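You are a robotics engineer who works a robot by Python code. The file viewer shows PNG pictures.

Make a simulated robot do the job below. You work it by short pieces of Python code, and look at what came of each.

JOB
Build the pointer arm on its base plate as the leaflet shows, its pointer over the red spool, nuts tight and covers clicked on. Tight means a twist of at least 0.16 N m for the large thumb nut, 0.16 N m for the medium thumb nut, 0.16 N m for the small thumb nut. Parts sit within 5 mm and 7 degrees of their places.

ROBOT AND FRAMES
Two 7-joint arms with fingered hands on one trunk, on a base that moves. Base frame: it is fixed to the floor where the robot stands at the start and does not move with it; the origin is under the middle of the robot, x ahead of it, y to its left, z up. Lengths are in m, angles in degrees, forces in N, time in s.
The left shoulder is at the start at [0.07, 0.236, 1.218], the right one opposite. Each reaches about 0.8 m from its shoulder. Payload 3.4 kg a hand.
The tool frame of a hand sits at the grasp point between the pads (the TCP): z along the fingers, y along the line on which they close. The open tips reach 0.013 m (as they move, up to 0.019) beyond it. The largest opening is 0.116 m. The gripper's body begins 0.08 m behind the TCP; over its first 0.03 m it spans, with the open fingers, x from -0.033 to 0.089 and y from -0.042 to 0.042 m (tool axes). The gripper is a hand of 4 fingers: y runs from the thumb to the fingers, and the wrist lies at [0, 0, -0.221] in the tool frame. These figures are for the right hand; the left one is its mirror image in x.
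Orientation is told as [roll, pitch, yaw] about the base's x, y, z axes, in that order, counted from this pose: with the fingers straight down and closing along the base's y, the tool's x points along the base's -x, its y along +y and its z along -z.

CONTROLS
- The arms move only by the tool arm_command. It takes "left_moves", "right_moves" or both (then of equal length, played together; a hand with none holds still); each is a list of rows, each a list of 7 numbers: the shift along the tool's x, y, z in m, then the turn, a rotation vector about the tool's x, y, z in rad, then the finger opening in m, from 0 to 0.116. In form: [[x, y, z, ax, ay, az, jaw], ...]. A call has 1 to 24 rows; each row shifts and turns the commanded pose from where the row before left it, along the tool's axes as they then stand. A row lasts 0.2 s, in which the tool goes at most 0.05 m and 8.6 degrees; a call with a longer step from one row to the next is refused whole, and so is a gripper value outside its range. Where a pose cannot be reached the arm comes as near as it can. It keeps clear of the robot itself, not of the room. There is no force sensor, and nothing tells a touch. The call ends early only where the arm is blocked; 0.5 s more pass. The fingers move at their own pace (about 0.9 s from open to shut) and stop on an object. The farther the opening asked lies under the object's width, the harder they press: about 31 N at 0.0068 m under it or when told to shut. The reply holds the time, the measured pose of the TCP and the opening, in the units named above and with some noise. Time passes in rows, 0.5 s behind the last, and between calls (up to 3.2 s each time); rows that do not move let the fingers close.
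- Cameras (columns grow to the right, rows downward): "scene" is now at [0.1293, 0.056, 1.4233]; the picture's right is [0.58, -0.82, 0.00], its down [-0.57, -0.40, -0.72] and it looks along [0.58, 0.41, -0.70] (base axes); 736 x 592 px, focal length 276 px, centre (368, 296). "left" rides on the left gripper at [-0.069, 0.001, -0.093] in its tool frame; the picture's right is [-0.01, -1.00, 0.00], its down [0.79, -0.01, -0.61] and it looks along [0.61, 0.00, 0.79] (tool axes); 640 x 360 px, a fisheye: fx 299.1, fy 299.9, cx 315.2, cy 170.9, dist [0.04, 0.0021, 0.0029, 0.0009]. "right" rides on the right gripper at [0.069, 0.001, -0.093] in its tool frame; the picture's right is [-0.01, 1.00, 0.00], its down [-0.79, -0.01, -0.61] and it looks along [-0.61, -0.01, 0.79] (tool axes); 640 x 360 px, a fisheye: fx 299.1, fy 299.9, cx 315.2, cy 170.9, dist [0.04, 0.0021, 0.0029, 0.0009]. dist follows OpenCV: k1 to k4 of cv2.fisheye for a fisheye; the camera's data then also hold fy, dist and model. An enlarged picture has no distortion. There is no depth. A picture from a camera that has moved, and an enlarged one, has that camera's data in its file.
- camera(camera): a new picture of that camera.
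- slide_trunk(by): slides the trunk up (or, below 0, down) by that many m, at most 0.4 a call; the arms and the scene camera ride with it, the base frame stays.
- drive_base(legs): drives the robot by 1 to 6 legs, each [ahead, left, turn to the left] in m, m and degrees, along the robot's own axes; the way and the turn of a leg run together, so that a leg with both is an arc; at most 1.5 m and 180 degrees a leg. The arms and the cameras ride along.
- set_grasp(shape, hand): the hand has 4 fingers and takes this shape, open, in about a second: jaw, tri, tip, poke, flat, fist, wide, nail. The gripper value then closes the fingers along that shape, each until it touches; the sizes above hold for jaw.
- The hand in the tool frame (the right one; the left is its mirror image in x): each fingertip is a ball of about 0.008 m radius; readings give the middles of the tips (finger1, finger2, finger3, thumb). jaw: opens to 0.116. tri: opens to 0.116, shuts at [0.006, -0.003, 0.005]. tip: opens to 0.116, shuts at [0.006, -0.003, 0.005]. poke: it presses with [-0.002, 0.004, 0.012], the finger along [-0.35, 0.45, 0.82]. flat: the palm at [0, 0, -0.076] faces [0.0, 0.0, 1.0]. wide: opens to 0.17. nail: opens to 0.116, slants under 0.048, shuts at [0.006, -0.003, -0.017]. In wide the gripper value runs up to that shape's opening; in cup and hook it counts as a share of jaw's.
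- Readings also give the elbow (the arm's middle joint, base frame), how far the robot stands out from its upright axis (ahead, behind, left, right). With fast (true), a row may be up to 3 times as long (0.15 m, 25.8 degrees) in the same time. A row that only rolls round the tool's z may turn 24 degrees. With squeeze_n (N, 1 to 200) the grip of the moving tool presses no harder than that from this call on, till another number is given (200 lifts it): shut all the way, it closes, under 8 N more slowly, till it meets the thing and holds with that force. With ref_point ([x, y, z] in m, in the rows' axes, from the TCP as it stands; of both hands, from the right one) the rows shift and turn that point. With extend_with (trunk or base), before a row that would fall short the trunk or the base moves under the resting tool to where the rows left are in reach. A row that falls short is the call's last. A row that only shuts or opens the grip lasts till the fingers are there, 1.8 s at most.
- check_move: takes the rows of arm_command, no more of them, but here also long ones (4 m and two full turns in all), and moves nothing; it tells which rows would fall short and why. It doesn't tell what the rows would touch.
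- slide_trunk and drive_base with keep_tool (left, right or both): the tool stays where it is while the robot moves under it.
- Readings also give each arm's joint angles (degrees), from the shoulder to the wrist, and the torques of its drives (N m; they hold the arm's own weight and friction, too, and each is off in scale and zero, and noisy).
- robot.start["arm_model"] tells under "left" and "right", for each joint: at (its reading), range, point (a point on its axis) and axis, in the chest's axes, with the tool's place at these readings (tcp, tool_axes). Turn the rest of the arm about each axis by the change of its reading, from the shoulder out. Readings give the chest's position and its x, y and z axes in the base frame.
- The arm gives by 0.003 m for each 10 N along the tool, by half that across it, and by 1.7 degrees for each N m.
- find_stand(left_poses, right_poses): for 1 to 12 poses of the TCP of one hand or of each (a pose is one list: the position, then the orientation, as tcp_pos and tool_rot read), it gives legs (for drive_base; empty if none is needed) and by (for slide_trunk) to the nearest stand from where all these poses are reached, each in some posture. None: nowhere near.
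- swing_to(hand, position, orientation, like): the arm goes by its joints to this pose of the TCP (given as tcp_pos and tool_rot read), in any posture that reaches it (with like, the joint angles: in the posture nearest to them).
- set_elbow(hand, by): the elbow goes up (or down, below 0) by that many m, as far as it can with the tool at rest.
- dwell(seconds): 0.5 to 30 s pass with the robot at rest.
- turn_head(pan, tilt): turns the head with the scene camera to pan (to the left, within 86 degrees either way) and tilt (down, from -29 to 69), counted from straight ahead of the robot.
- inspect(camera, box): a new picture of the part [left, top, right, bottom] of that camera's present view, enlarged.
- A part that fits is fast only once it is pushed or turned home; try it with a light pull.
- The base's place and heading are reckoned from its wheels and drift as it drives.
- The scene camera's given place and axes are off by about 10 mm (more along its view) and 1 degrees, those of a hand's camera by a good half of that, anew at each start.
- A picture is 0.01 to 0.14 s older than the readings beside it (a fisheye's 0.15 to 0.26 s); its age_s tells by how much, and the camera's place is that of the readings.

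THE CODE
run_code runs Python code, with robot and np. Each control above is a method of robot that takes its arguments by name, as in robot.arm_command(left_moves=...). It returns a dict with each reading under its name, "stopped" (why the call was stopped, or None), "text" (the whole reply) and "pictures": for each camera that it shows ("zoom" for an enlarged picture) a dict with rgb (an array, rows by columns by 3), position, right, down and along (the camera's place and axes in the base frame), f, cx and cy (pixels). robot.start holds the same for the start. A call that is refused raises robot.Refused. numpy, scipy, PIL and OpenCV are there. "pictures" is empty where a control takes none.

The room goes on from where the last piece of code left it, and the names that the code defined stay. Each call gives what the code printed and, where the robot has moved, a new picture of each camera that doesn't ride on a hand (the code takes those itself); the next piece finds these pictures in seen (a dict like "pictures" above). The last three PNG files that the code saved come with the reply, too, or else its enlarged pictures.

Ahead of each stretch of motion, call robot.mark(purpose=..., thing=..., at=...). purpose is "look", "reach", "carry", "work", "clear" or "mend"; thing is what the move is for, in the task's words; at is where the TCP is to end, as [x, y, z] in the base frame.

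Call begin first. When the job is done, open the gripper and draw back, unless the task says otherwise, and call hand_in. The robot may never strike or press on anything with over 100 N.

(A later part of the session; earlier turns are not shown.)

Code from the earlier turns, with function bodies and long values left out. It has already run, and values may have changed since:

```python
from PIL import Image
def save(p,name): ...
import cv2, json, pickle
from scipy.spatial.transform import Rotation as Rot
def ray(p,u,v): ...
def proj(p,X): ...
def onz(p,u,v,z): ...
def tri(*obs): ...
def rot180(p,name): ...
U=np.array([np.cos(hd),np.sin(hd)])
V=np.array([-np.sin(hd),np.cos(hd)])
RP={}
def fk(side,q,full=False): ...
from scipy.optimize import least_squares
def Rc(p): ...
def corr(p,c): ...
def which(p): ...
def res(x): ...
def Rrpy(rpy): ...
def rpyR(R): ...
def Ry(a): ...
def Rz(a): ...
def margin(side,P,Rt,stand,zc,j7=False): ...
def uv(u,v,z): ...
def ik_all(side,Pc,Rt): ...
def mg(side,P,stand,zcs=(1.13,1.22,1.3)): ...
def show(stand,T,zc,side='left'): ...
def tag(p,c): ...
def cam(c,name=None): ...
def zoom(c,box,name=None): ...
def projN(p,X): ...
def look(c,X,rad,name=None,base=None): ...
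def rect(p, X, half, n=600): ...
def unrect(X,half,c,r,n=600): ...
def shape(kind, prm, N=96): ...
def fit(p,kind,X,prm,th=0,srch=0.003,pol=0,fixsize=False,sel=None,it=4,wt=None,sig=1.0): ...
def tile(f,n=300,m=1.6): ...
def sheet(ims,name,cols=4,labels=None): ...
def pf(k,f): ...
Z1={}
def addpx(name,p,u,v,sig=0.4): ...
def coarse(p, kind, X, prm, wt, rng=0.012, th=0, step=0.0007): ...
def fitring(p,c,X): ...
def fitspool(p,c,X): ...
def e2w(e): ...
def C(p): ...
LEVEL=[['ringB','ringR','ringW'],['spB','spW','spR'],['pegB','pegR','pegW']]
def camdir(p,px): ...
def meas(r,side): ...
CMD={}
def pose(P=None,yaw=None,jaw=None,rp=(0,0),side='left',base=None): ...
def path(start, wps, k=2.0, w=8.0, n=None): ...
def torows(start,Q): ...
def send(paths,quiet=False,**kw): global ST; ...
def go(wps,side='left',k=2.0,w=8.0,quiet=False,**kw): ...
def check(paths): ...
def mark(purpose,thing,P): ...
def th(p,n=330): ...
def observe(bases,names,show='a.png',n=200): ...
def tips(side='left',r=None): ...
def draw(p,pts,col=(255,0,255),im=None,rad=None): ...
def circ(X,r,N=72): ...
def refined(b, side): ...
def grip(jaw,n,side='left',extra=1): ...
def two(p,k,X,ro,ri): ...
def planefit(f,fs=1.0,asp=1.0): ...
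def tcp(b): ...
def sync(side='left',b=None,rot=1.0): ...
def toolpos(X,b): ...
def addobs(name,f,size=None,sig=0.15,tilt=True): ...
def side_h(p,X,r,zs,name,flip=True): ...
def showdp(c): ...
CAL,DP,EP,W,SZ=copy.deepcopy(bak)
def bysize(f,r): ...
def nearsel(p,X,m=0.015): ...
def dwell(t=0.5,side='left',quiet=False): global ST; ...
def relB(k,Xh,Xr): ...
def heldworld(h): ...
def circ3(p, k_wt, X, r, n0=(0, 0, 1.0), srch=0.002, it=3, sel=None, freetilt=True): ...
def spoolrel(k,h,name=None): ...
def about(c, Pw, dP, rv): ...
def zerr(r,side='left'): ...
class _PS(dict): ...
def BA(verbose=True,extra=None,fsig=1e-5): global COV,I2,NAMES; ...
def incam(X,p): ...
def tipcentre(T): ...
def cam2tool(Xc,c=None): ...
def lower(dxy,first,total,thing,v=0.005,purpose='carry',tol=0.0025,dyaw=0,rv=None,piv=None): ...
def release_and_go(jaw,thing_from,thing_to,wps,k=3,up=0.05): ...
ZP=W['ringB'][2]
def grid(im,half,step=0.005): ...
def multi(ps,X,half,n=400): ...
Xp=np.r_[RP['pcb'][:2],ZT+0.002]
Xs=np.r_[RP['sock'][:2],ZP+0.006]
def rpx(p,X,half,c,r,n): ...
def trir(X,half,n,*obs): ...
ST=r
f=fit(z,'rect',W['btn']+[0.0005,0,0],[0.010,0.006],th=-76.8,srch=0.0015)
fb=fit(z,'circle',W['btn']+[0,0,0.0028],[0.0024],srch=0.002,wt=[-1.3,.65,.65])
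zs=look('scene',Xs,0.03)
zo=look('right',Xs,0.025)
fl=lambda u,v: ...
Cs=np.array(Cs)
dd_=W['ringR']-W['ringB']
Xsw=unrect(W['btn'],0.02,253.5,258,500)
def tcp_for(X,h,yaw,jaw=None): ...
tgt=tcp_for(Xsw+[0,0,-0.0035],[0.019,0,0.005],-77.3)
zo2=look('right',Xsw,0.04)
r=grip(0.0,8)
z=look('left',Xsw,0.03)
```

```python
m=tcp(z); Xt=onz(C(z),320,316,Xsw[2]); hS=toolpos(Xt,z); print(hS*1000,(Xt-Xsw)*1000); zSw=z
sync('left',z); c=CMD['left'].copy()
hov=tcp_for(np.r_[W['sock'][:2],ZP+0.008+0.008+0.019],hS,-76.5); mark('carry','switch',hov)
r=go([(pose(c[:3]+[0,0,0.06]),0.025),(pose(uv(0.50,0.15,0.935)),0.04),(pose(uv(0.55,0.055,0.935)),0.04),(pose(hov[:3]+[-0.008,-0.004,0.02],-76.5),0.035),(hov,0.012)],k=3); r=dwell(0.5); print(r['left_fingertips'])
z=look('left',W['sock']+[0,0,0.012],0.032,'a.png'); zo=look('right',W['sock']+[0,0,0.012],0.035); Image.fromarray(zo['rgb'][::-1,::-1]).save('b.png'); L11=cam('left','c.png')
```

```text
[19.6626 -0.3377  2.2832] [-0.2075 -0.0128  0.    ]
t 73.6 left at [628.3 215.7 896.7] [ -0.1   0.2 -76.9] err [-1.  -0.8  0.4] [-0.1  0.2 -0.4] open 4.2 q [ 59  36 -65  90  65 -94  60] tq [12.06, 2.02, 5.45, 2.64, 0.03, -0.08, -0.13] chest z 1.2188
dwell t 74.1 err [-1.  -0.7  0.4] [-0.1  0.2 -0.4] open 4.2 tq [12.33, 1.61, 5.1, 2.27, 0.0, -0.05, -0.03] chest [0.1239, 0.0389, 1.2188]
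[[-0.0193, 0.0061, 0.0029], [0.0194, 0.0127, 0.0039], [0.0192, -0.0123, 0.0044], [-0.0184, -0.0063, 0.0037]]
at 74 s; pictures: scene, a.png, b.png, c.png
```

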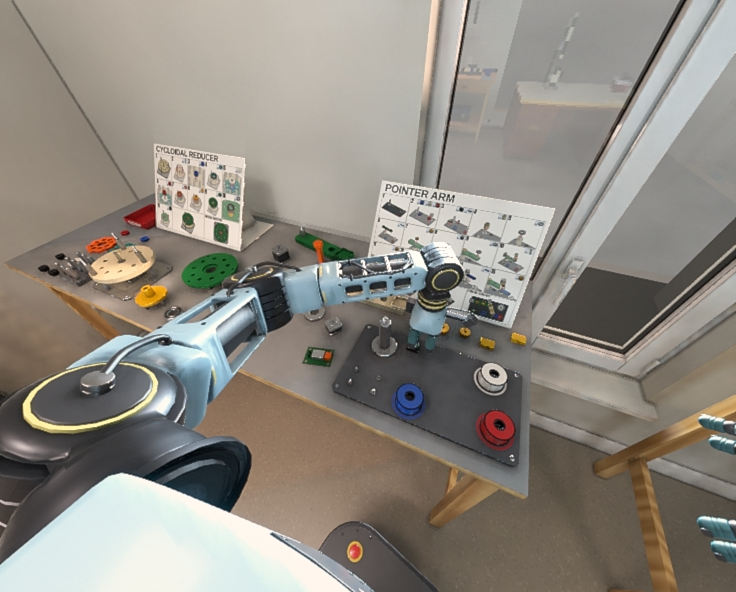

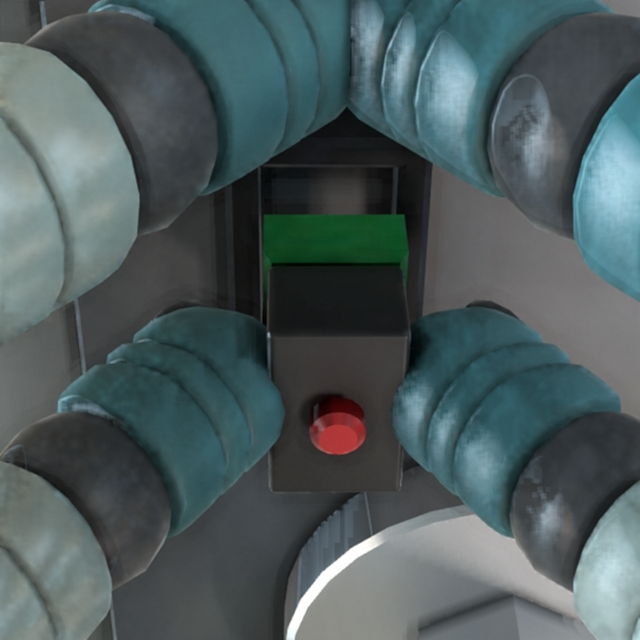

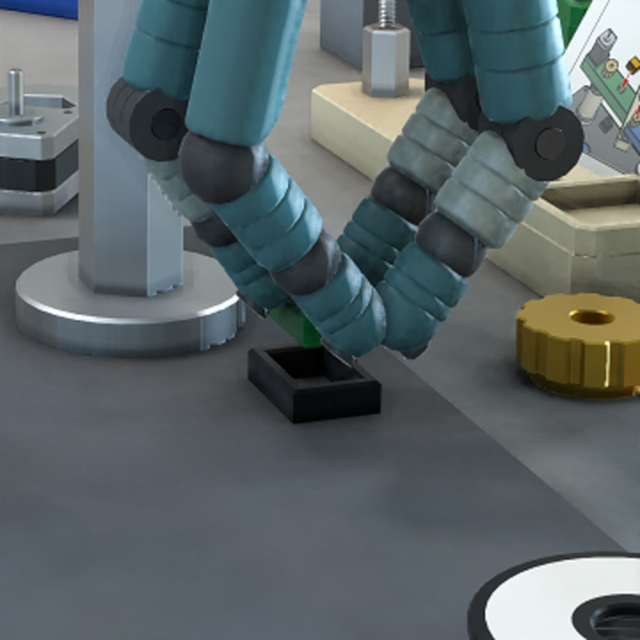

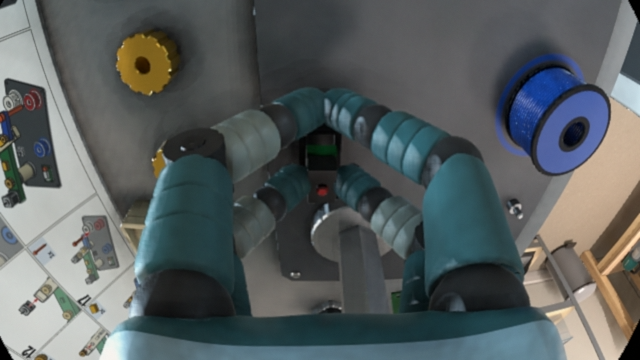

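```python
S11=cam('scene'); R11=cam('right'); W['plR']=W['ringR']+[0,0,0.03]
observe([L11,S11,R11],['plB','plW','plR'],None); observe([R11],['ringR'],None)
Z1['nutL','L11']=look('left',RP['nutL'],0.025)
BA(['plB'])
def rectpts(X,hx,hy,th,n=14):
    t=np.linspace(-1,1,n); P=np.vstack([np.c_[t*hx,0*t+hy],np.c_[t*hx,0*t-hy],np.c_[0*t+hx,t*hy],np.c_[0*t-hx,t*hy]])
    return np.array(X)+np.c_[P@Rz(np.radians(th))[:2,:2].T,np.zeros(len(P))]
def rdraw(im,X,half,pts,col=(255,0,255)):
    n=im.shape[0]; s=n/(2*half); d=np.atleast_2d(pts)[:,:2]-np.array(X[:2]); im=np.ascontiguousarray(im)
    for a,b in zip(-(d@V)*s+(n-1)/2,-(d@U)*s+(n-1)/2): cv2.circle(im,(int(round(a)),int(round(b))),1,col,-1)
    return im
def gam(im,g=0.55): return (255*(im/255.)**g).astype(np.uint8)
m=tcp(z); hS=toolpos(onz(C(zSw),320,316,W['spB'][2]-0.030+0.019),zSw); Xh=m[:3]+Rrpy(m[3:6])@hS; ZP=W['ringB'][2]
print(Xh*1000,m)
Xr=np.r_[W['sock'][:2],ZP+0.008]
i1=rdraw(grid(gam(rect(z,Xr,0.02,600)),0.02),Xr,0.02,rectpts(Xr,0.015,0.011,-76.7)); i1=rdraw(i1,Xr,0.02,rectpts(Xr,0.0114,0.0077,-76.7),(0,255,255))
i2=rdraw(grid(gam(rect(z,Xh,0.02,600)),0.02),Xh,0.02,rectpts(Xh,0.0099,0.0063,-76.9))
sheet([i1,i2],'a.png',2)
```

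```text
plB left [500.7139 176.5003 888.8405] th -0.00 [25.1664] mad 0.048 inl 0.98
plB scene [502.4458 176.291  888.8405] th -0.00 [25.0115] mad 0.027 inl 1.00
plW scene [649.5759  57.0316 888.8206] th 0.00 [25.0055] mad 0.026 inl 1.00
plR scene [551.7411  14.3046 888.9495] th 0.00 [25.0104] mad 0.021 inl 1.00
plB right [501.1067 179.1995 888.8405] th -0.00 [25.1831] mad 0.101 inl 0.85
plW right [648.6961  58.6839 888.8206] th 0.00 [25.1082] mad 0.077 inl 0.98
plR right [550.7393  15.3832 888.9495] th 0.00 [25.0961] mad 0.060 inl 1.00
ringR right [550.9528  14.8597 858.9495] th -0.00 [34.0902] mad 0.051 inl 0.69
BA chi2 277.8 (edges 205.5 of 1179)
plB [502.22 176.44 889.16] sd [0.38 0.4  1.41] 5
[623.3825 234.6183 893.8807] [  0.6281   0.2157   0.896    0.0106   0.017  -76.8845   0.    ]
at 74 s; pictures: a.png
```

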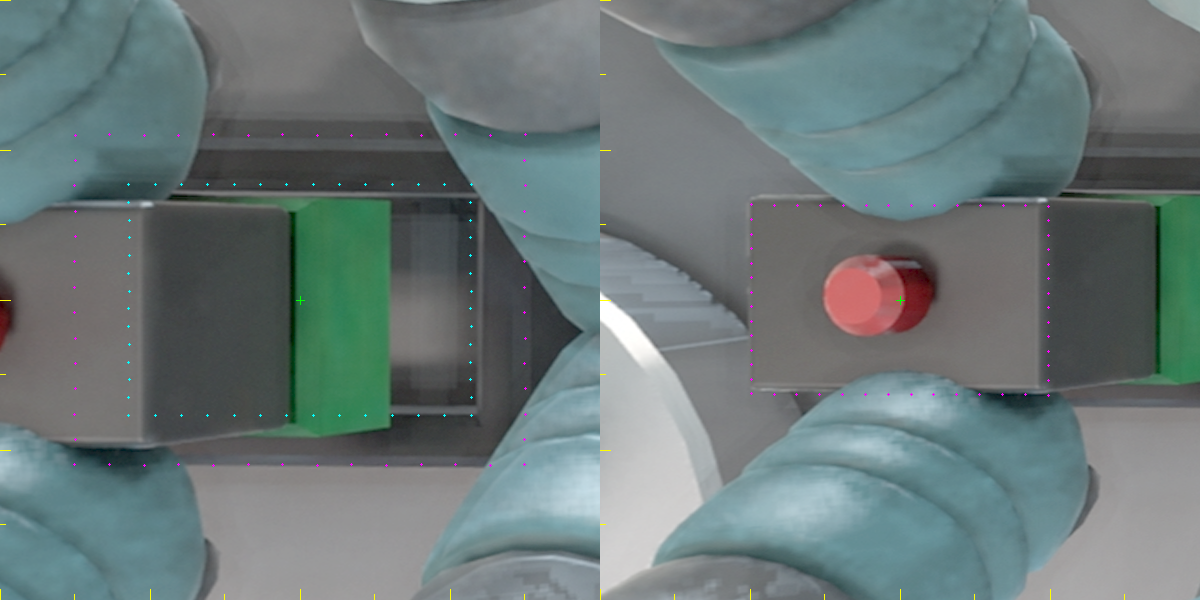

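```python
ok=lower(np.array([0.0004,0.0006]),0.0118,0.0150,'switch',v=0.004,tol=0.002); dwell(0.5); print(ST['left_fingertips'])
z=look('left',W['sock']+[0,0,0.008],0.032); Image.fromarray(gam(z['rgb'])).save('a.png'); zo=look('right',W['sock']+[0,0,0.012],0.035); Image.fromarray(gam(zo['rgb'][::-1,::-1])).save('b.png')
```

```text
t 75.4 left at [628.3 217.  883.8] [ -0.1   0.2 -76.9] err [-1.4 -0.1 -0.7] [-0.1  0.2 -0.4] open 4.2 q [ 58  36 -66  89  64 -93  59] tq [11.84, 1.01, 5.51, 1.9, -0.05, 0.07, -0.12] chest z 1.2188
t 76.3 left at [628.4 217.  880.8] [ -0.1   0.2 -76.9] err [-1.3 -0.1 -0.5] [-0.1  0.2 -0.4] open 4.2 q [ 58  36 -66  88  64 -93  59] tq [11.95, 1.11, 5.31, 2.07, -0.08, 0.03, -0.09] chest z 1.2188
dz at end -0.9
dwell t 76.8 err [-1.3  0.  -0.6] [-0.1  0.2 -0.4] open 4.2 tq [12.28, 1.72, 5.23, 2.38, -0.03, -0.03, -0.05] chest [0.1239, 0.0389, 1.2188]
[[-0.0193, 0.0061, 0.0029], [0.0194, 0.0127, 0.0039], [0.0192, -0.0123, 0.0044], [-0.0184, -0.0063, 0.0037]]
at 77 s; pictures: scene, a.png, b.png
```

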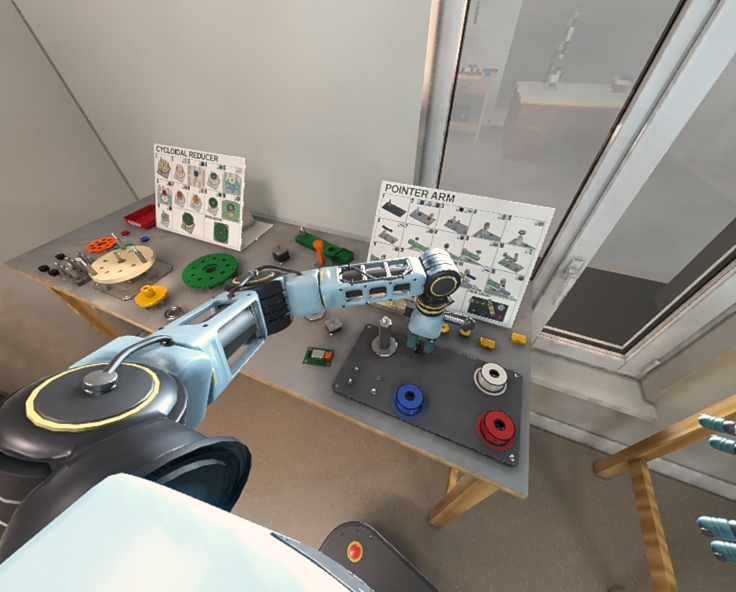

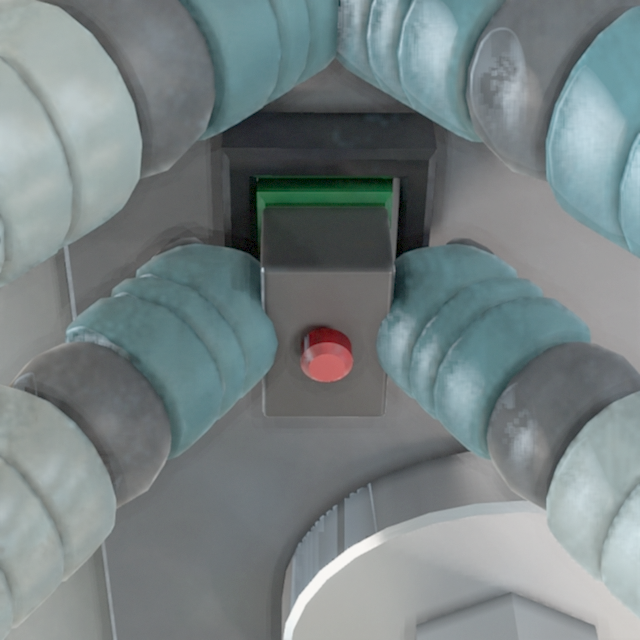

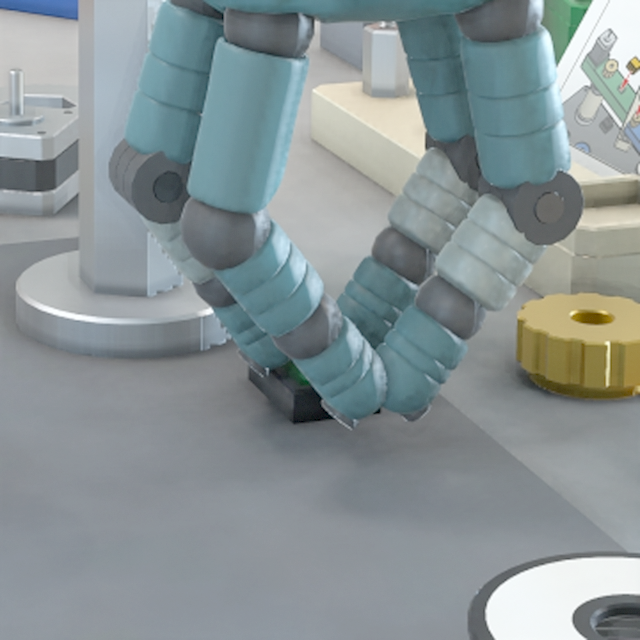

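```python
L12=cam('left'); observe([L12],['plB'],None)
Z1['collar','L12']=look('left',np.r_[RP['post'][:2],ZP+0.008],0.035)
W['can']=np.array([0.47726,0.40924,0.8626])
sync('left',L12); c=CMD['left'].copy(); hov=tcp_for(W['can']+[0,0,0.028],[-0.019,0,0.005],-63,0.034)
r=release_and_go(0.026,'switch','circuit board',[(pose(c[:3]+[0.002,-0.004,0.045],jaw=0.026),0.025),(pose(uv(0.55,0.06,0.94),-75,0.03),0.04),(pose(uv(0.51,0.16,0.94),-72,0.034),0.04),(pose(hov[:3]+[0,-0.012,0.015],-64,0.034),0.04),(hov,0.012)])
dwell(0.5); L13=cam('left','a.png'); S13=cam('scene'); R13=cam('right')
zo=look('right',W['sock']+[0,0,0.005],0.03); zs=look('scene',W['sock'],0.03); sheet([gam(zo['rgb'][::-1,::-1]),gam(zs['rgb'])],'b.png',2)
```

```text
plB left [501.1669 175.8561 889.1632] th -0.00 [25.1086] mad 0.040 inl 1.00
t 81.4 left at [467.3 426.2 895.8] [ -0.3  -0.3 -63.1] err [-1.3  0.   0.2] [-0.3 -0.3 -0.1] open 34.2 q [ 37  93 -58 122  81 -71  58] tq [5.12, 8.06, 5.06, 0.4, -0.1, 0.06, -0.09] chest z 1.2195
dwell t 81.9 err [-1.1  0.1  0.1] [-0.2 -0.3 -0.1] open 34.2 tq [5.53, 7.4, 5.11, 0.61, -0.03, -0.01, -0.06] chest [0.1236, 0.0404, 1.2195]
at 82 s; pictures: scene, a.png, b.png
```

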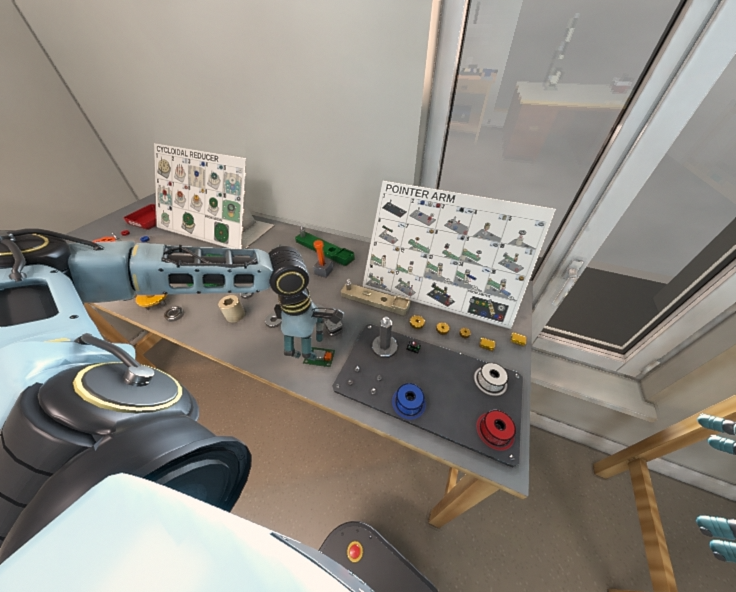

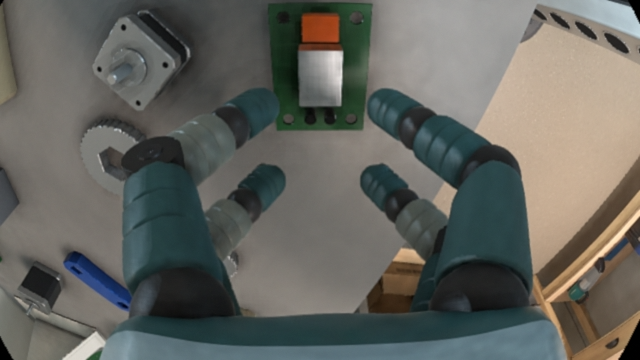

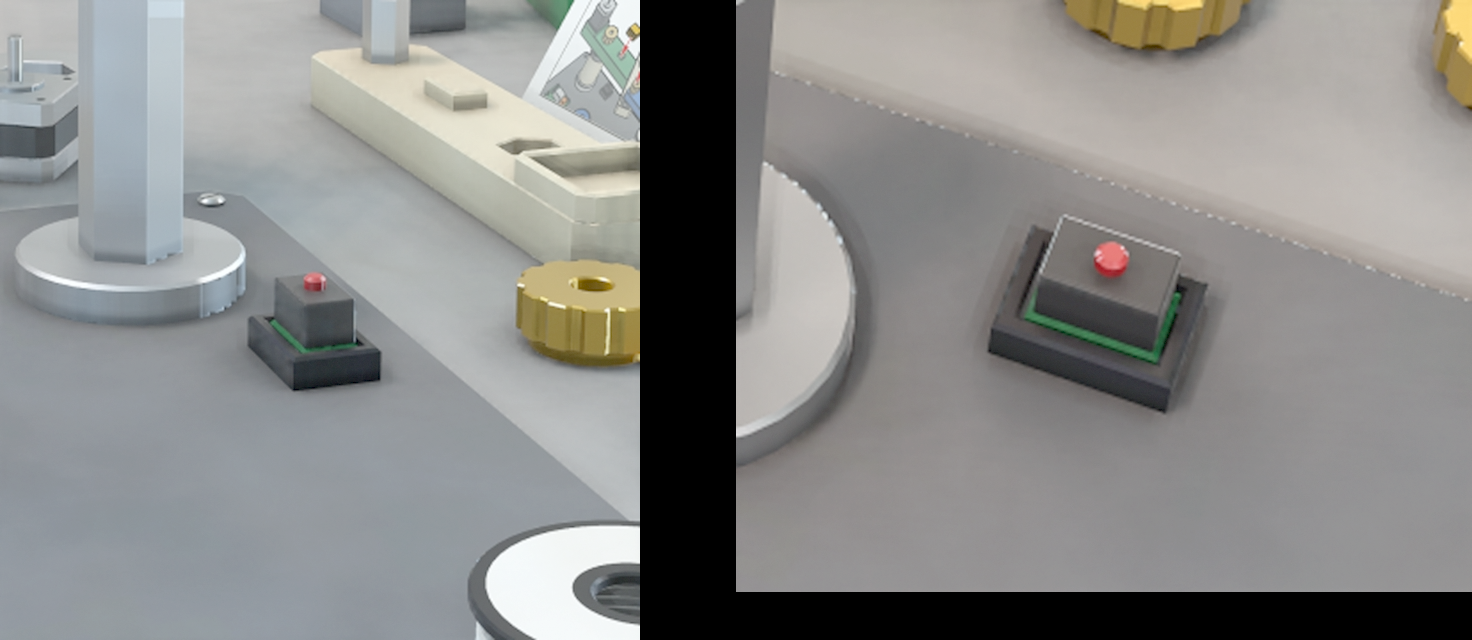

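```python
observe([S13,R13],['plB','plW','plR'],None); BA(False); ZP=W['ringB'][2]; ZT=W['spB'][2]-0.030
zp=zoom('left',[255,0,385,135]); Z1['pcb','L13']=zp
thp=-62.9; ims=[];lab=[]
for i,(sx,sy) in enumerate([(1,1),(1,-1),(-1,1),(-1,-1)]):
    n='h%d'%i; W[n]=np.r_[W['can'][:2]+Rz(np.radians(thp))[:2,:2]@[sx*0.027,sy*0.017],ZT+0.0016]
    for k in ('L13','L10','left','right'):
        p=Z1['pcb',k]; w=[-1,1.2,-0.2]; X=coarse(p,'circle',W[n],[0.0029],w,rng=0.003,step=0.0003); f=fit(p,'circle',X,[0.0029],srch=0.0008,wt=w)
        pf(n+k,f); ims.append(tile(f,160,2)); lab.append(n+k)
        if f['inl']>0.6: addobs(n,f,None,sig=0.15)
sheet(ims,'a.png',8,lab)
zs=look('scene',RP['pins']+[0,0,0.008],0.045); zo=look('right',RP['pins']+[0,0,0.008],0.04); Z1['pins','S13']=zs; Z1['pins','R13']=zo
sheet([zs['rgb'],zo['rgb'][::-1,::-1]],'b.png',2); save(Z1['pins','left'],'c.png')
```

```text
plB scene [502.2187 176.3506 889.1632] th 0.00 [24.9993] mad 0.023 inl 1.00
plW scene [649.2637  57.1535 889.1329] th -0.00 [24.9956] mad 0.030 inl 1.00
plR scene [551.5752  14.4399 889.0922] th -0.00 [24.9997] mad 0.024 inl 1.00
plB right [502.0484 178.195  889.1632] th 0.00 [25.1026] mad 0.113 inl 0.84
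plW right [650.0233  59.0734 889.1329] th 0.00 [25.1709] mad 0.071 inl 0.97
plR right [551.7925  15.5853 889.0922] th -0.00 [25.1345] mad 0.050 inl 0.99
BA chi2 321.2 (edges 240.4 of 1401)
h0L13 [504.7146 392.5585 850.74  ] th -0.00 [3.0001] mad 0.029 inl 1.00
h0L10 [504.14   392.4588 850.74  ] th 0.00 [2.9989] mad 0.061 inl 0.82
h0left [504.5264 393.1388 850.74  ] th -0.00 [2.9259] mad 0.030 inl 1.00
h0right [504.6711 392.9329 850.74  ] th 0.00 [3.0206] mad 0.053 inl 1.00
h1L13 [474.423  377.0152 850.74  ] th -0.00 [2.9804] mad 0.017 inl 0.84
h1L10 [473.6648 376.8638 850.74  ] th 0.00 [2.9448] mad 0.034 inl 0.95
h1left [474.224  377.4442 850.74  ] th -0.00 [2.9571] mad 0.036 inl 1.00
h1right [474.3846 377.3119 850.74  ] th 0.00 [2.9775] mad 0.045 inl 0.92
h2L13 [479.9227 440.6357 850.74  ] th -0.00 [3.0035] mad 0.031 inl 0.95
h2L10 [479.1742 440.416  850.74  ] th -0.00 [2.9111] mad 0.067 inl 0.90
h2left [479.7066 441.0026 850.74  ] th -0.00 [2.9304] mad 0.031 inl 0.98
h2right [479.7923 441.0404 850.74  ] th 0.00 [3.0999] mad 0.066 inl 0.99
h3L13 [449.6361 425.0364 850.74  ] th 0.00 [3.0178] mad 0.050 inl 0.95
h3L10 [448.9123 424.8394 850.74  ] th 0.00 [2.9584] mad 0.061 inl 0.96
h3left [449.3985 425.3608 850.74  ] th -0.00 [2.9767] mad 0.042 inl 1.00
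h3right [449.5985 425.3521 850.74  ] th -0.00 [3.0223] mad 0.035 inl 0.96
at 82 s; pictures: a.png, b.png, c.png
```

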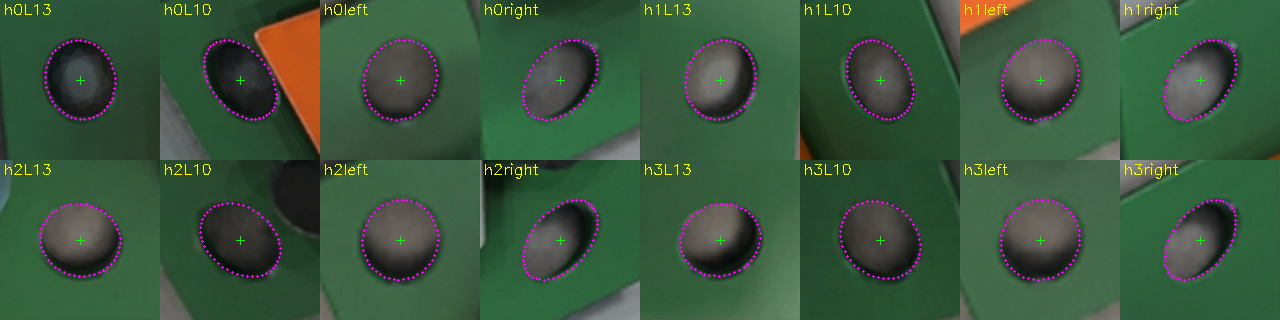

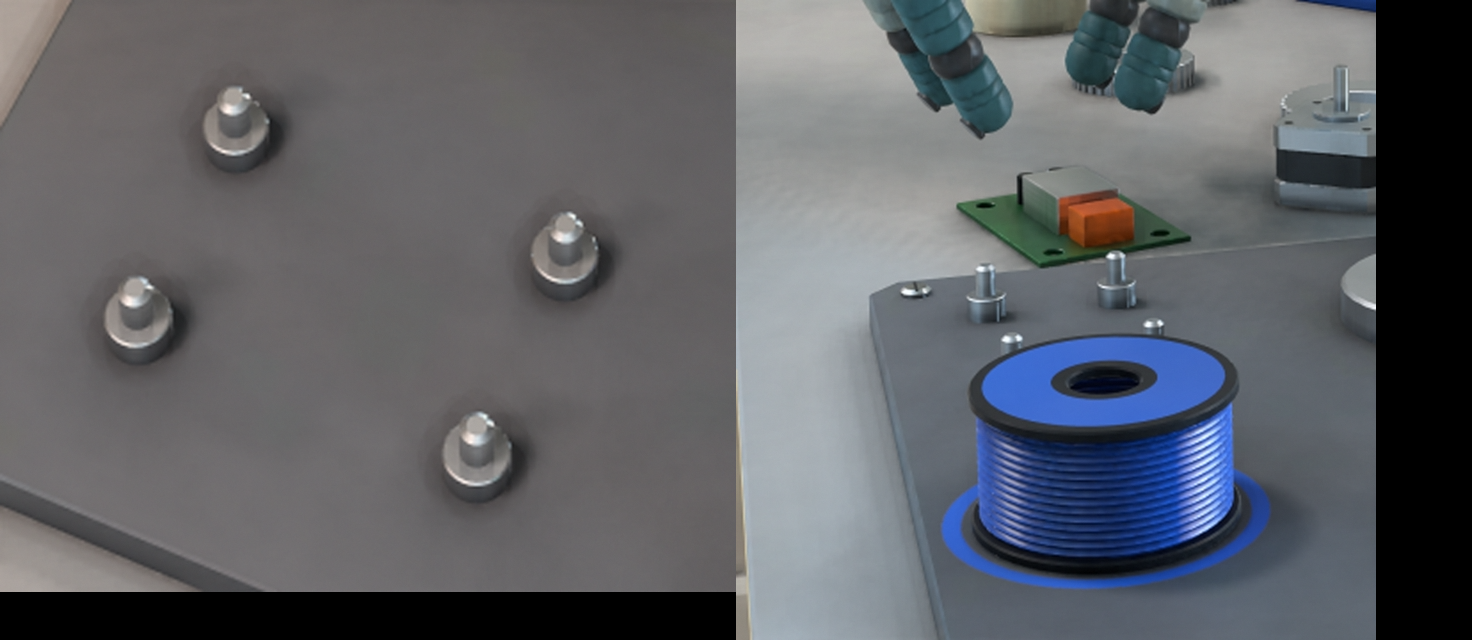

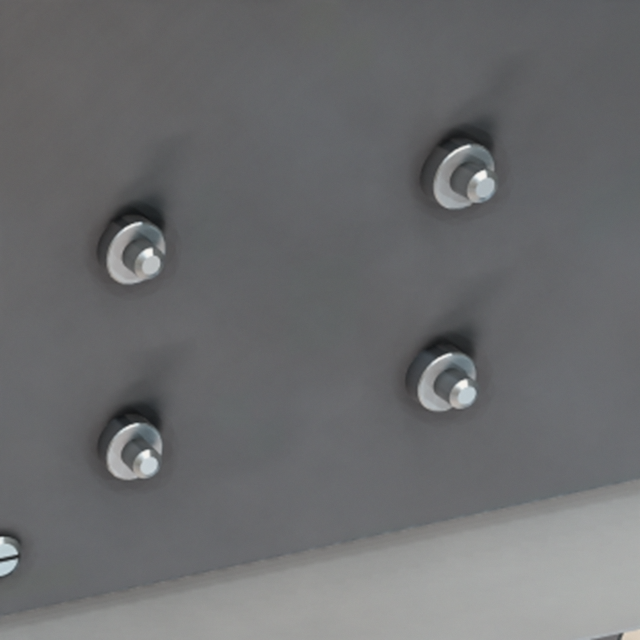

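```python
pl_=Z1['pins','left']
for i,(a,b,c) in enumerate([((567,221),(417,321),(484,188)),((477,421),(275,336),(465,397)),((233,95),(379,254),(150,265)),((136,286),(249,266),(148,467))]):
    n='p%d'%i; W[n]=tri((C(zs),*a),(C(zo),*fl(*b)),(C(pl_),*c))[0]; addpx(n,zs,*a,sig=0.15); addpx(n,zo,*fl(*b),sig=0.15); addpx(n,pl_,*c,sig=0.15)
LEVEL+= [['p0','p1','p2','p3'],['h0','h1','h2','h3']]
BA(['p0','p1','p2','p3','h0','h1','h2','h3','ringB'])
print('shoulder',tri((C(zs),565,257),(C(pl_),463,175)),tri((C(zs),139,320),(C(pl_),133,451)))
def quad(P):
    P=np.array(P); c=P.mean(0); ex=(P[0]+P[1]-P[2]-P[3])/2; ey=(P[0]+P[2]-P[1]-P[3])/2
    a1=np.degrees(np.arctan2(ex[1],ex[0])); a2=np.degrees(np.arctan2(ey[1],ey[0]))-90
    return c,(a1*2.5+a2)/3.5,np.linalg.norm(ex),np.linalg.norm(ey)
print(quad([W['p%d'%i] for i in range(4)]),quad([W['h%d'%i] for i in range(4)]))
Hc,Hth,_,_=quad([W['h%d'%i] for i in range(4)])
sync('left',zp)
tgt=tcp_for(Hc+[0,0,0.0092],[-0.019,0,0.005],Hth); mark('reach','circuit board',tgt)
go([(pose(tgt[:3]+[0,0,0.012],Hth),0.02),(tgt,0.008)],k=2); dwell(0.5)
z=zoom('left',[235,10,405,180]); Image.fromarray(draw(z,tips(),rad=0.008)).save('a.png')
zo2=look('right',Hc,0.04); Image.fromarray(draw(zo2,tips(),rad=0.008)[::-1,::-1]).save('b.png')
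```

```text
BA chi2 332.2 (edges 241.4 of 1401)
ringB [502.31 176.64 859.29] sd [0.34 0.35 1.35] 10
h0 [504.61 392.9  850.87] sd [0.33 0.34 1.4 ] 4
h1 [474.26 377.32 850.85] sd [0.33 0.35 1.4 ] 4
h2 [479.74 440.94 850.86] sd [0.33 0.37 1.4 ] 4
h3 [449.46 425.32 850.87] sd [0.34 0.35 1.4 ] 4
p0 [508.75 256.25 873.07] sd [0.36 0.39 1.36] 3
p1 [475.5  248.68 873.07] sd [0.36 0.39 1.36] 3
p2 [496.59 308.91 873.05] sd [0.36 0.38 1.36] 3
p3 [463.43 301.16 873.07] sd [0.36 0.38 1.36] 3
shoulder (array([0.5087, 0.2559, 0.8635]), [0.0002, 0.0002]) (array([0.4633, 0.301 , 0.8637]), [0.0001, 0.0001])
(array([0.4861, 0.2788, 0.8731]), np.float64(-77.02064819911884), np.float64(0.05394178369140388), np.float64(0.034077362227929314)) (array([0.477 , 0.4091, 0.8509]), np.float64(-62.688167047108195), np.float64(0.05405966658086414), np.float64(0.034094669095613574))
t 83.1 left at [469.3 426.2 865.3] [  0.1   0.3 -62.6] err [1.  0.2 0.2] [0.1  0.3  0.09] open 34.2 q [ 35  90 -60 120  76 -69  60] tq [5.39, 7.29, 4.59, 0.77, -0.07, 0.01, -0.02] chest z 1.2195
dwell t 83.6 err [1.1 0.1 0.1] [0.1  0.3  0.09] open 34.2 tq [5.52, 8.11, 5.13, 0.92, 0.01, -0.01, -0.06] chest [0.1236, 0.0404, 1.2195]
at 84 s; pictures: scene, a.png, b.png
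```

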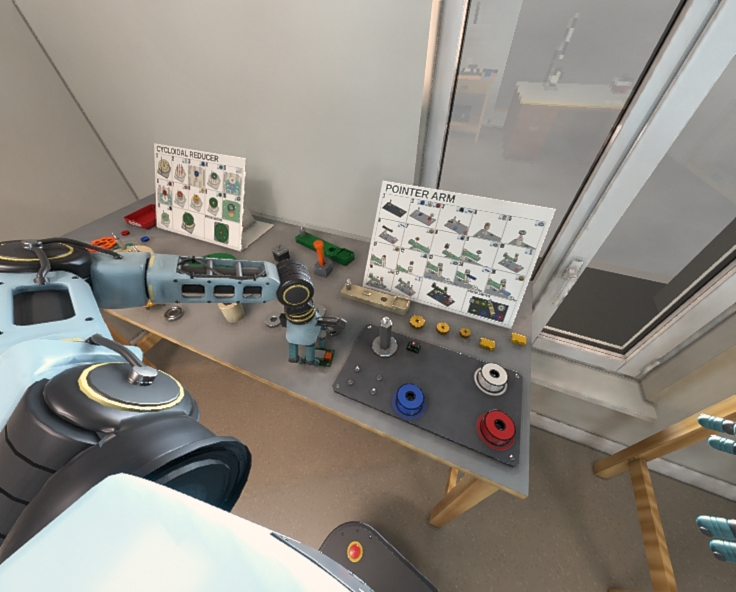

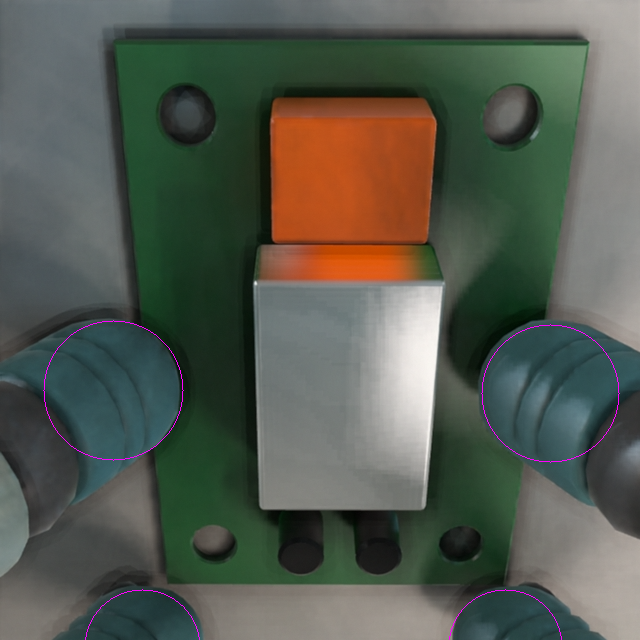

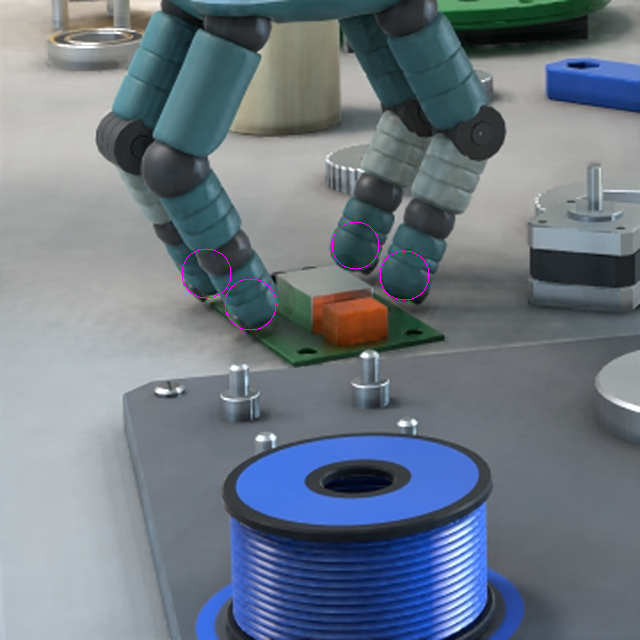

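```python
HOLES=np.array([[.027,.017,0],[.027,-.017,0],[-.027,.017,0],[-.027,-.017,0]])
def pnp(p,model,pxs,X0,th0,free_tilt=True,wts=None):
    q=C(p)
    def T(x): return x[:3]+Rot.from_euler('xyz',[x[4],x[5],x[3]],degrees=True).apply(model)
    def rs(x): return np.r_[((projN(q,T(x))-pxs)*(1 if wts is None else np.array(wts)[:,None])).ravel(),x[4:]*(0.01 if free_tilt else 100)]
    s=least_squares(rs,np.r_[X0,th0,0,0],x_scale=[1e-3]*3+[1]*3); return s.x,np.abs(s.fun[:-2]).max(),T(s.x)
def pcbpose(z,X0,th0,name=None,use=range(4),free=True):
    px=[];ims=[]
    for h in HOLES[list(use)]:
        X=X0+Rz(np.radians(th0))@h; w=[-1,1.2,-0.2]; X=coarse(z,'circle',X,[0.003],w,rng=0.003,step=0.0003); f=fit(z,'circle',X,[0.003],srch=0.0008,wt=w,fixsize=True); px.append(f['px']); ims.append(tile(f,160,2))
    if name: sheet(ims,name,4)
    return pnp(z,HOLES[list(use)],np.array(px),X0,th0,free)
x,e,_=pcbpose(z,Hc,Hth); print(x,e,'board in tool',toolpos(x[:3],z)*1000)
```

```text
[  0.4766   0.4091   0.8513 -62.6366  -0.0757   0.0585] 0.24231967245026453 board in tool [-17.7566  -1.7435  14.874 ]
at 84 s; pictures: none, as the robot has not moved
```

```python
c=CMD['left'].copy(); q=c.copy(); q[:3]+=Rrpy(c[3:6])@np.array([0.0008,-0.0014,0.0014]); mark('reach','circuit board',q)
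q2=q.copy(); q2[6]=0.0
r=send({'left':np.array([q,q,q2])},squeeze_n=10); print(r['left_fingertips'])
z=zoom('left',[235,10,405,180]); x,e,_=pcbpose(z,Hc,Hth,'b.png'); hP=toolpos(x[:3],z); print(x,e,'board in tool',hP*1000); Image.fromarray(draw(z,tips(),rad=0.008)).save('a.png')
```

```text
t 85.4 left at [468.6 425.2 865. ] [  0.2   0.3 -62.6] err [ 1.9 -0.9  1.3] [0.2  0.3  0.09] open 27.8 q [ 35  90 -60 120  76 -68  60] tq [5.4, 7.12, 4.91, 1.49, -0.03, -0.02, -0.03] chest z 1.2195
[[-0.0191, 0.0221, 0.0045], [0.0186, 0.0224, 0.0057], [0.0186, -0.0222, 0.0045], [-0.0179, -0.0214, 0.0055]]
[  0.4775   0.4087   0.8514 -61.7585  -0.2089  -0.0381] 0.32709350990404573 board in tool [-18.33     0.5685  13.4594]
at 85 s; pictures: scene, b.png, a.png
```

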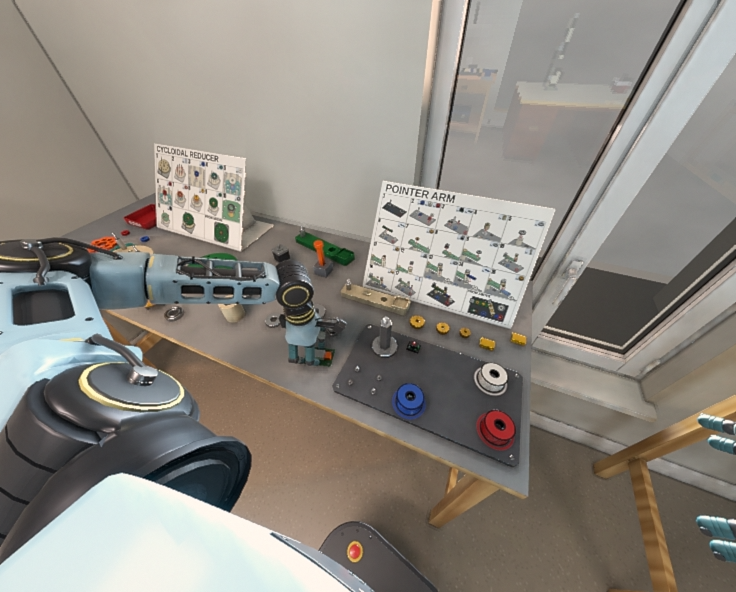

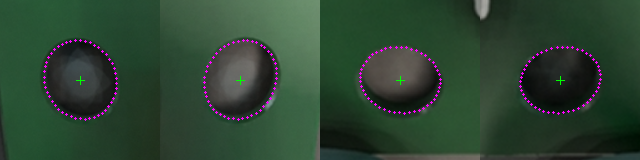

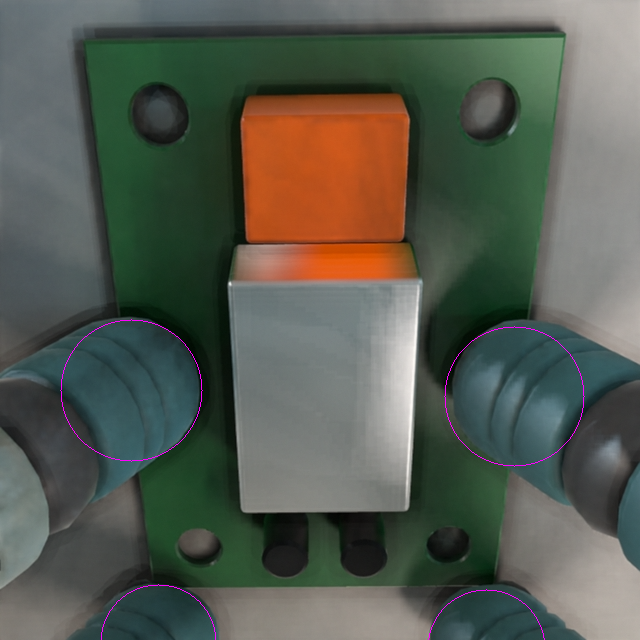

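```python
r=grip(0.0,10); print(r['left_fingertips'])
z=zoom('left',[235,10,405,180]); x,e,_=pcbpose(z,Hc,Hth,'b.png'); hP=toolpos(x[:3],z); print(x,e,'board in tool',hP*1000); Image.fromarray(draw(z,tips(),rad=0.008)).save('a.png')
```

```text
t 85.7 left at [468.7 425.  865. ] [  0.2   0.3 -62.6] err [ 2.  -1.1  1.3] [0.2  0.3  0.09] open 27.8 q [ 35  90 -60 120  76 -68  60] tq [5.33, 7.17, 4.52, 1.06, 0.15, 0.04, -0.06] chest z 1.2195
[[-0.0191, 0.0221, 0.0045], [0.0186, 0.0224, 0.0057], [0.0186, -0.0222, 0.0045], [-0.0179, -0.0214, 0.0055]]
[  0.4775   0.4084   0.8514 -61.7221  -0.2796  -0.0133] 0.32986461267938694 board in tool [-18.3159   0.5733  13.4658]
at 86 s; pictures: scene, b.png, a.png
```

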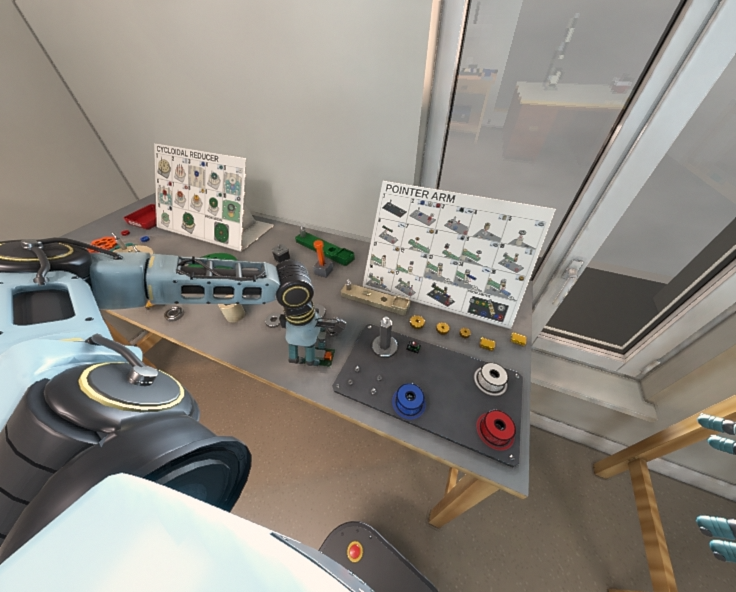

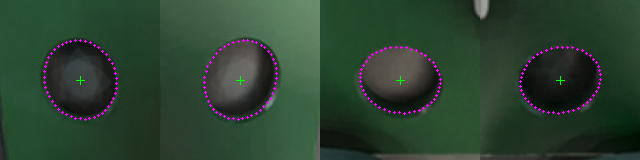

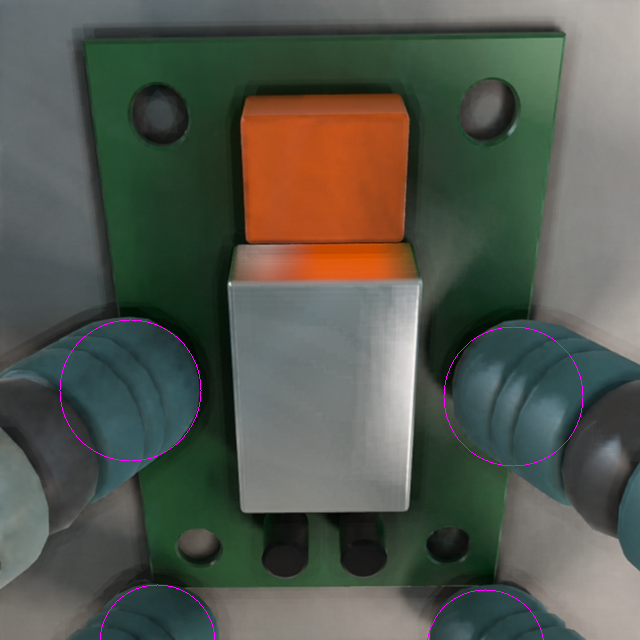

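```python
zo2=look('right',Hc+[0,0,0.004],0.03); im=zo2['rgb'][::-1,::-1]; h,w=im.shape[:2]
Image.fromarray(cv2.resize(gam(im,0.7)[170:470,120:520],None,fx=2.5,fy=2.5,interpolation=cv2.INTER_CUBIC)).save('a.png')
zs=look('scene',Hc+[0,0,0.004],0.035); Image.fromarray(gam(zs['rgb'],0.7)).save('b.png')
```

```text
at 86 s; pictures: a.png, b.png
```

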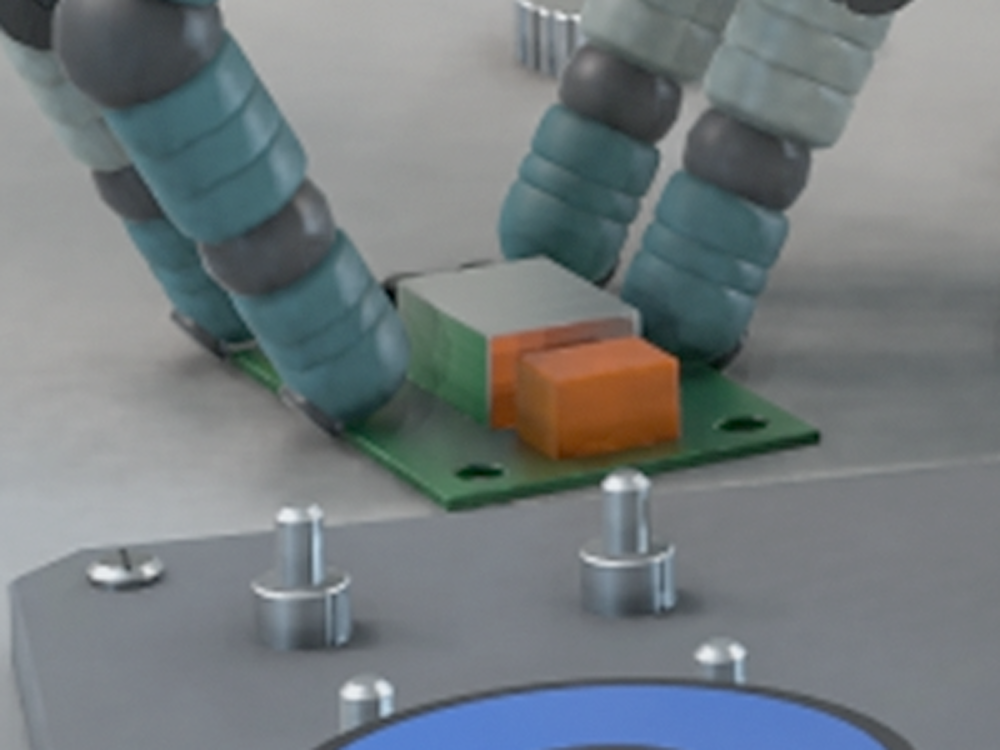

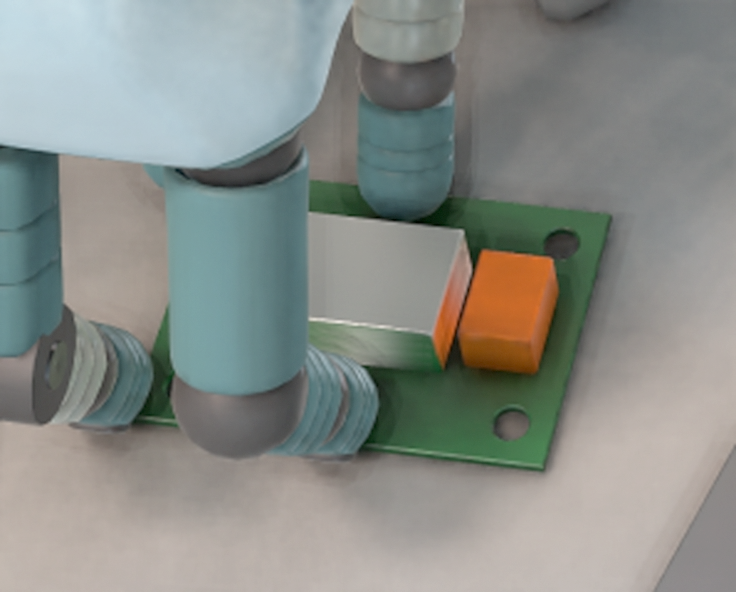

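```python
sync('left',z); c=CMD['left'].copy(); q=pose(c[:3]+[0,0,0.007],rp=None); mark('carry','circuit board',q)
r=go([(q,0.004)],k=1.5); r=dwell(0.5); print(r['left_fingertips'])
z=zoom('left',[235,10,405,180]); m=tcp(z); x,e,_=pcbpose(z,m[:3]+Rrpy(m[3:6])@hP,-61.7); print(x,e,'board in tool',toolpos(x[:3],z)*1000); save(z,'a.png')
zo2=look('right',Hc+[0,0,0.004],0.03); im=zo2['rgb'][::-1,::-1]
Image.fromarray(cv2.resize(gam(im,0.7)[170:470,120:520],None,fx=2.5,fy=2.5,interpolation=cv2.INTER_CUBIC)).save('b.png')
```

```text
t 86.8 left at [469.4 424.6 870.1] [  0.2   0.3 -62.6] err [ 0.8  0.3 -1.8] [ 0.05 -0.06 -0.09] open 27.8 q [ 35  90 -60 120  77 -69  60] tq [6.08, 8.18, 4.99, 0.78, 0.05, 0.03, -0.1] chest z 1.2195
dwell t 87.3 err [ 0.8  0.6 -1.7] [ 0.05 -0.06 -0.09] open 27.8 tq [5.67, 7.74, 5.22, 0.95, 0.0, 0.0, -0.05] chest [0.1237, 0.0404, 1.2195]
[[-0.0191, 0.0221, 0.0045], [0.0186, 0.0224, 0.0057], [0.0186, -0.0222, 0.0045], [-0.0179, -0.0214, 0.0055]]
[  0.4783   0.4091   0.8558 -61.8651  -0.4309  -0.125 ] 0.5162403175736472 board in tool [-18.3348   0.5502  13.3703]
at 87 s; pictures: scene, a.png, b.png
```

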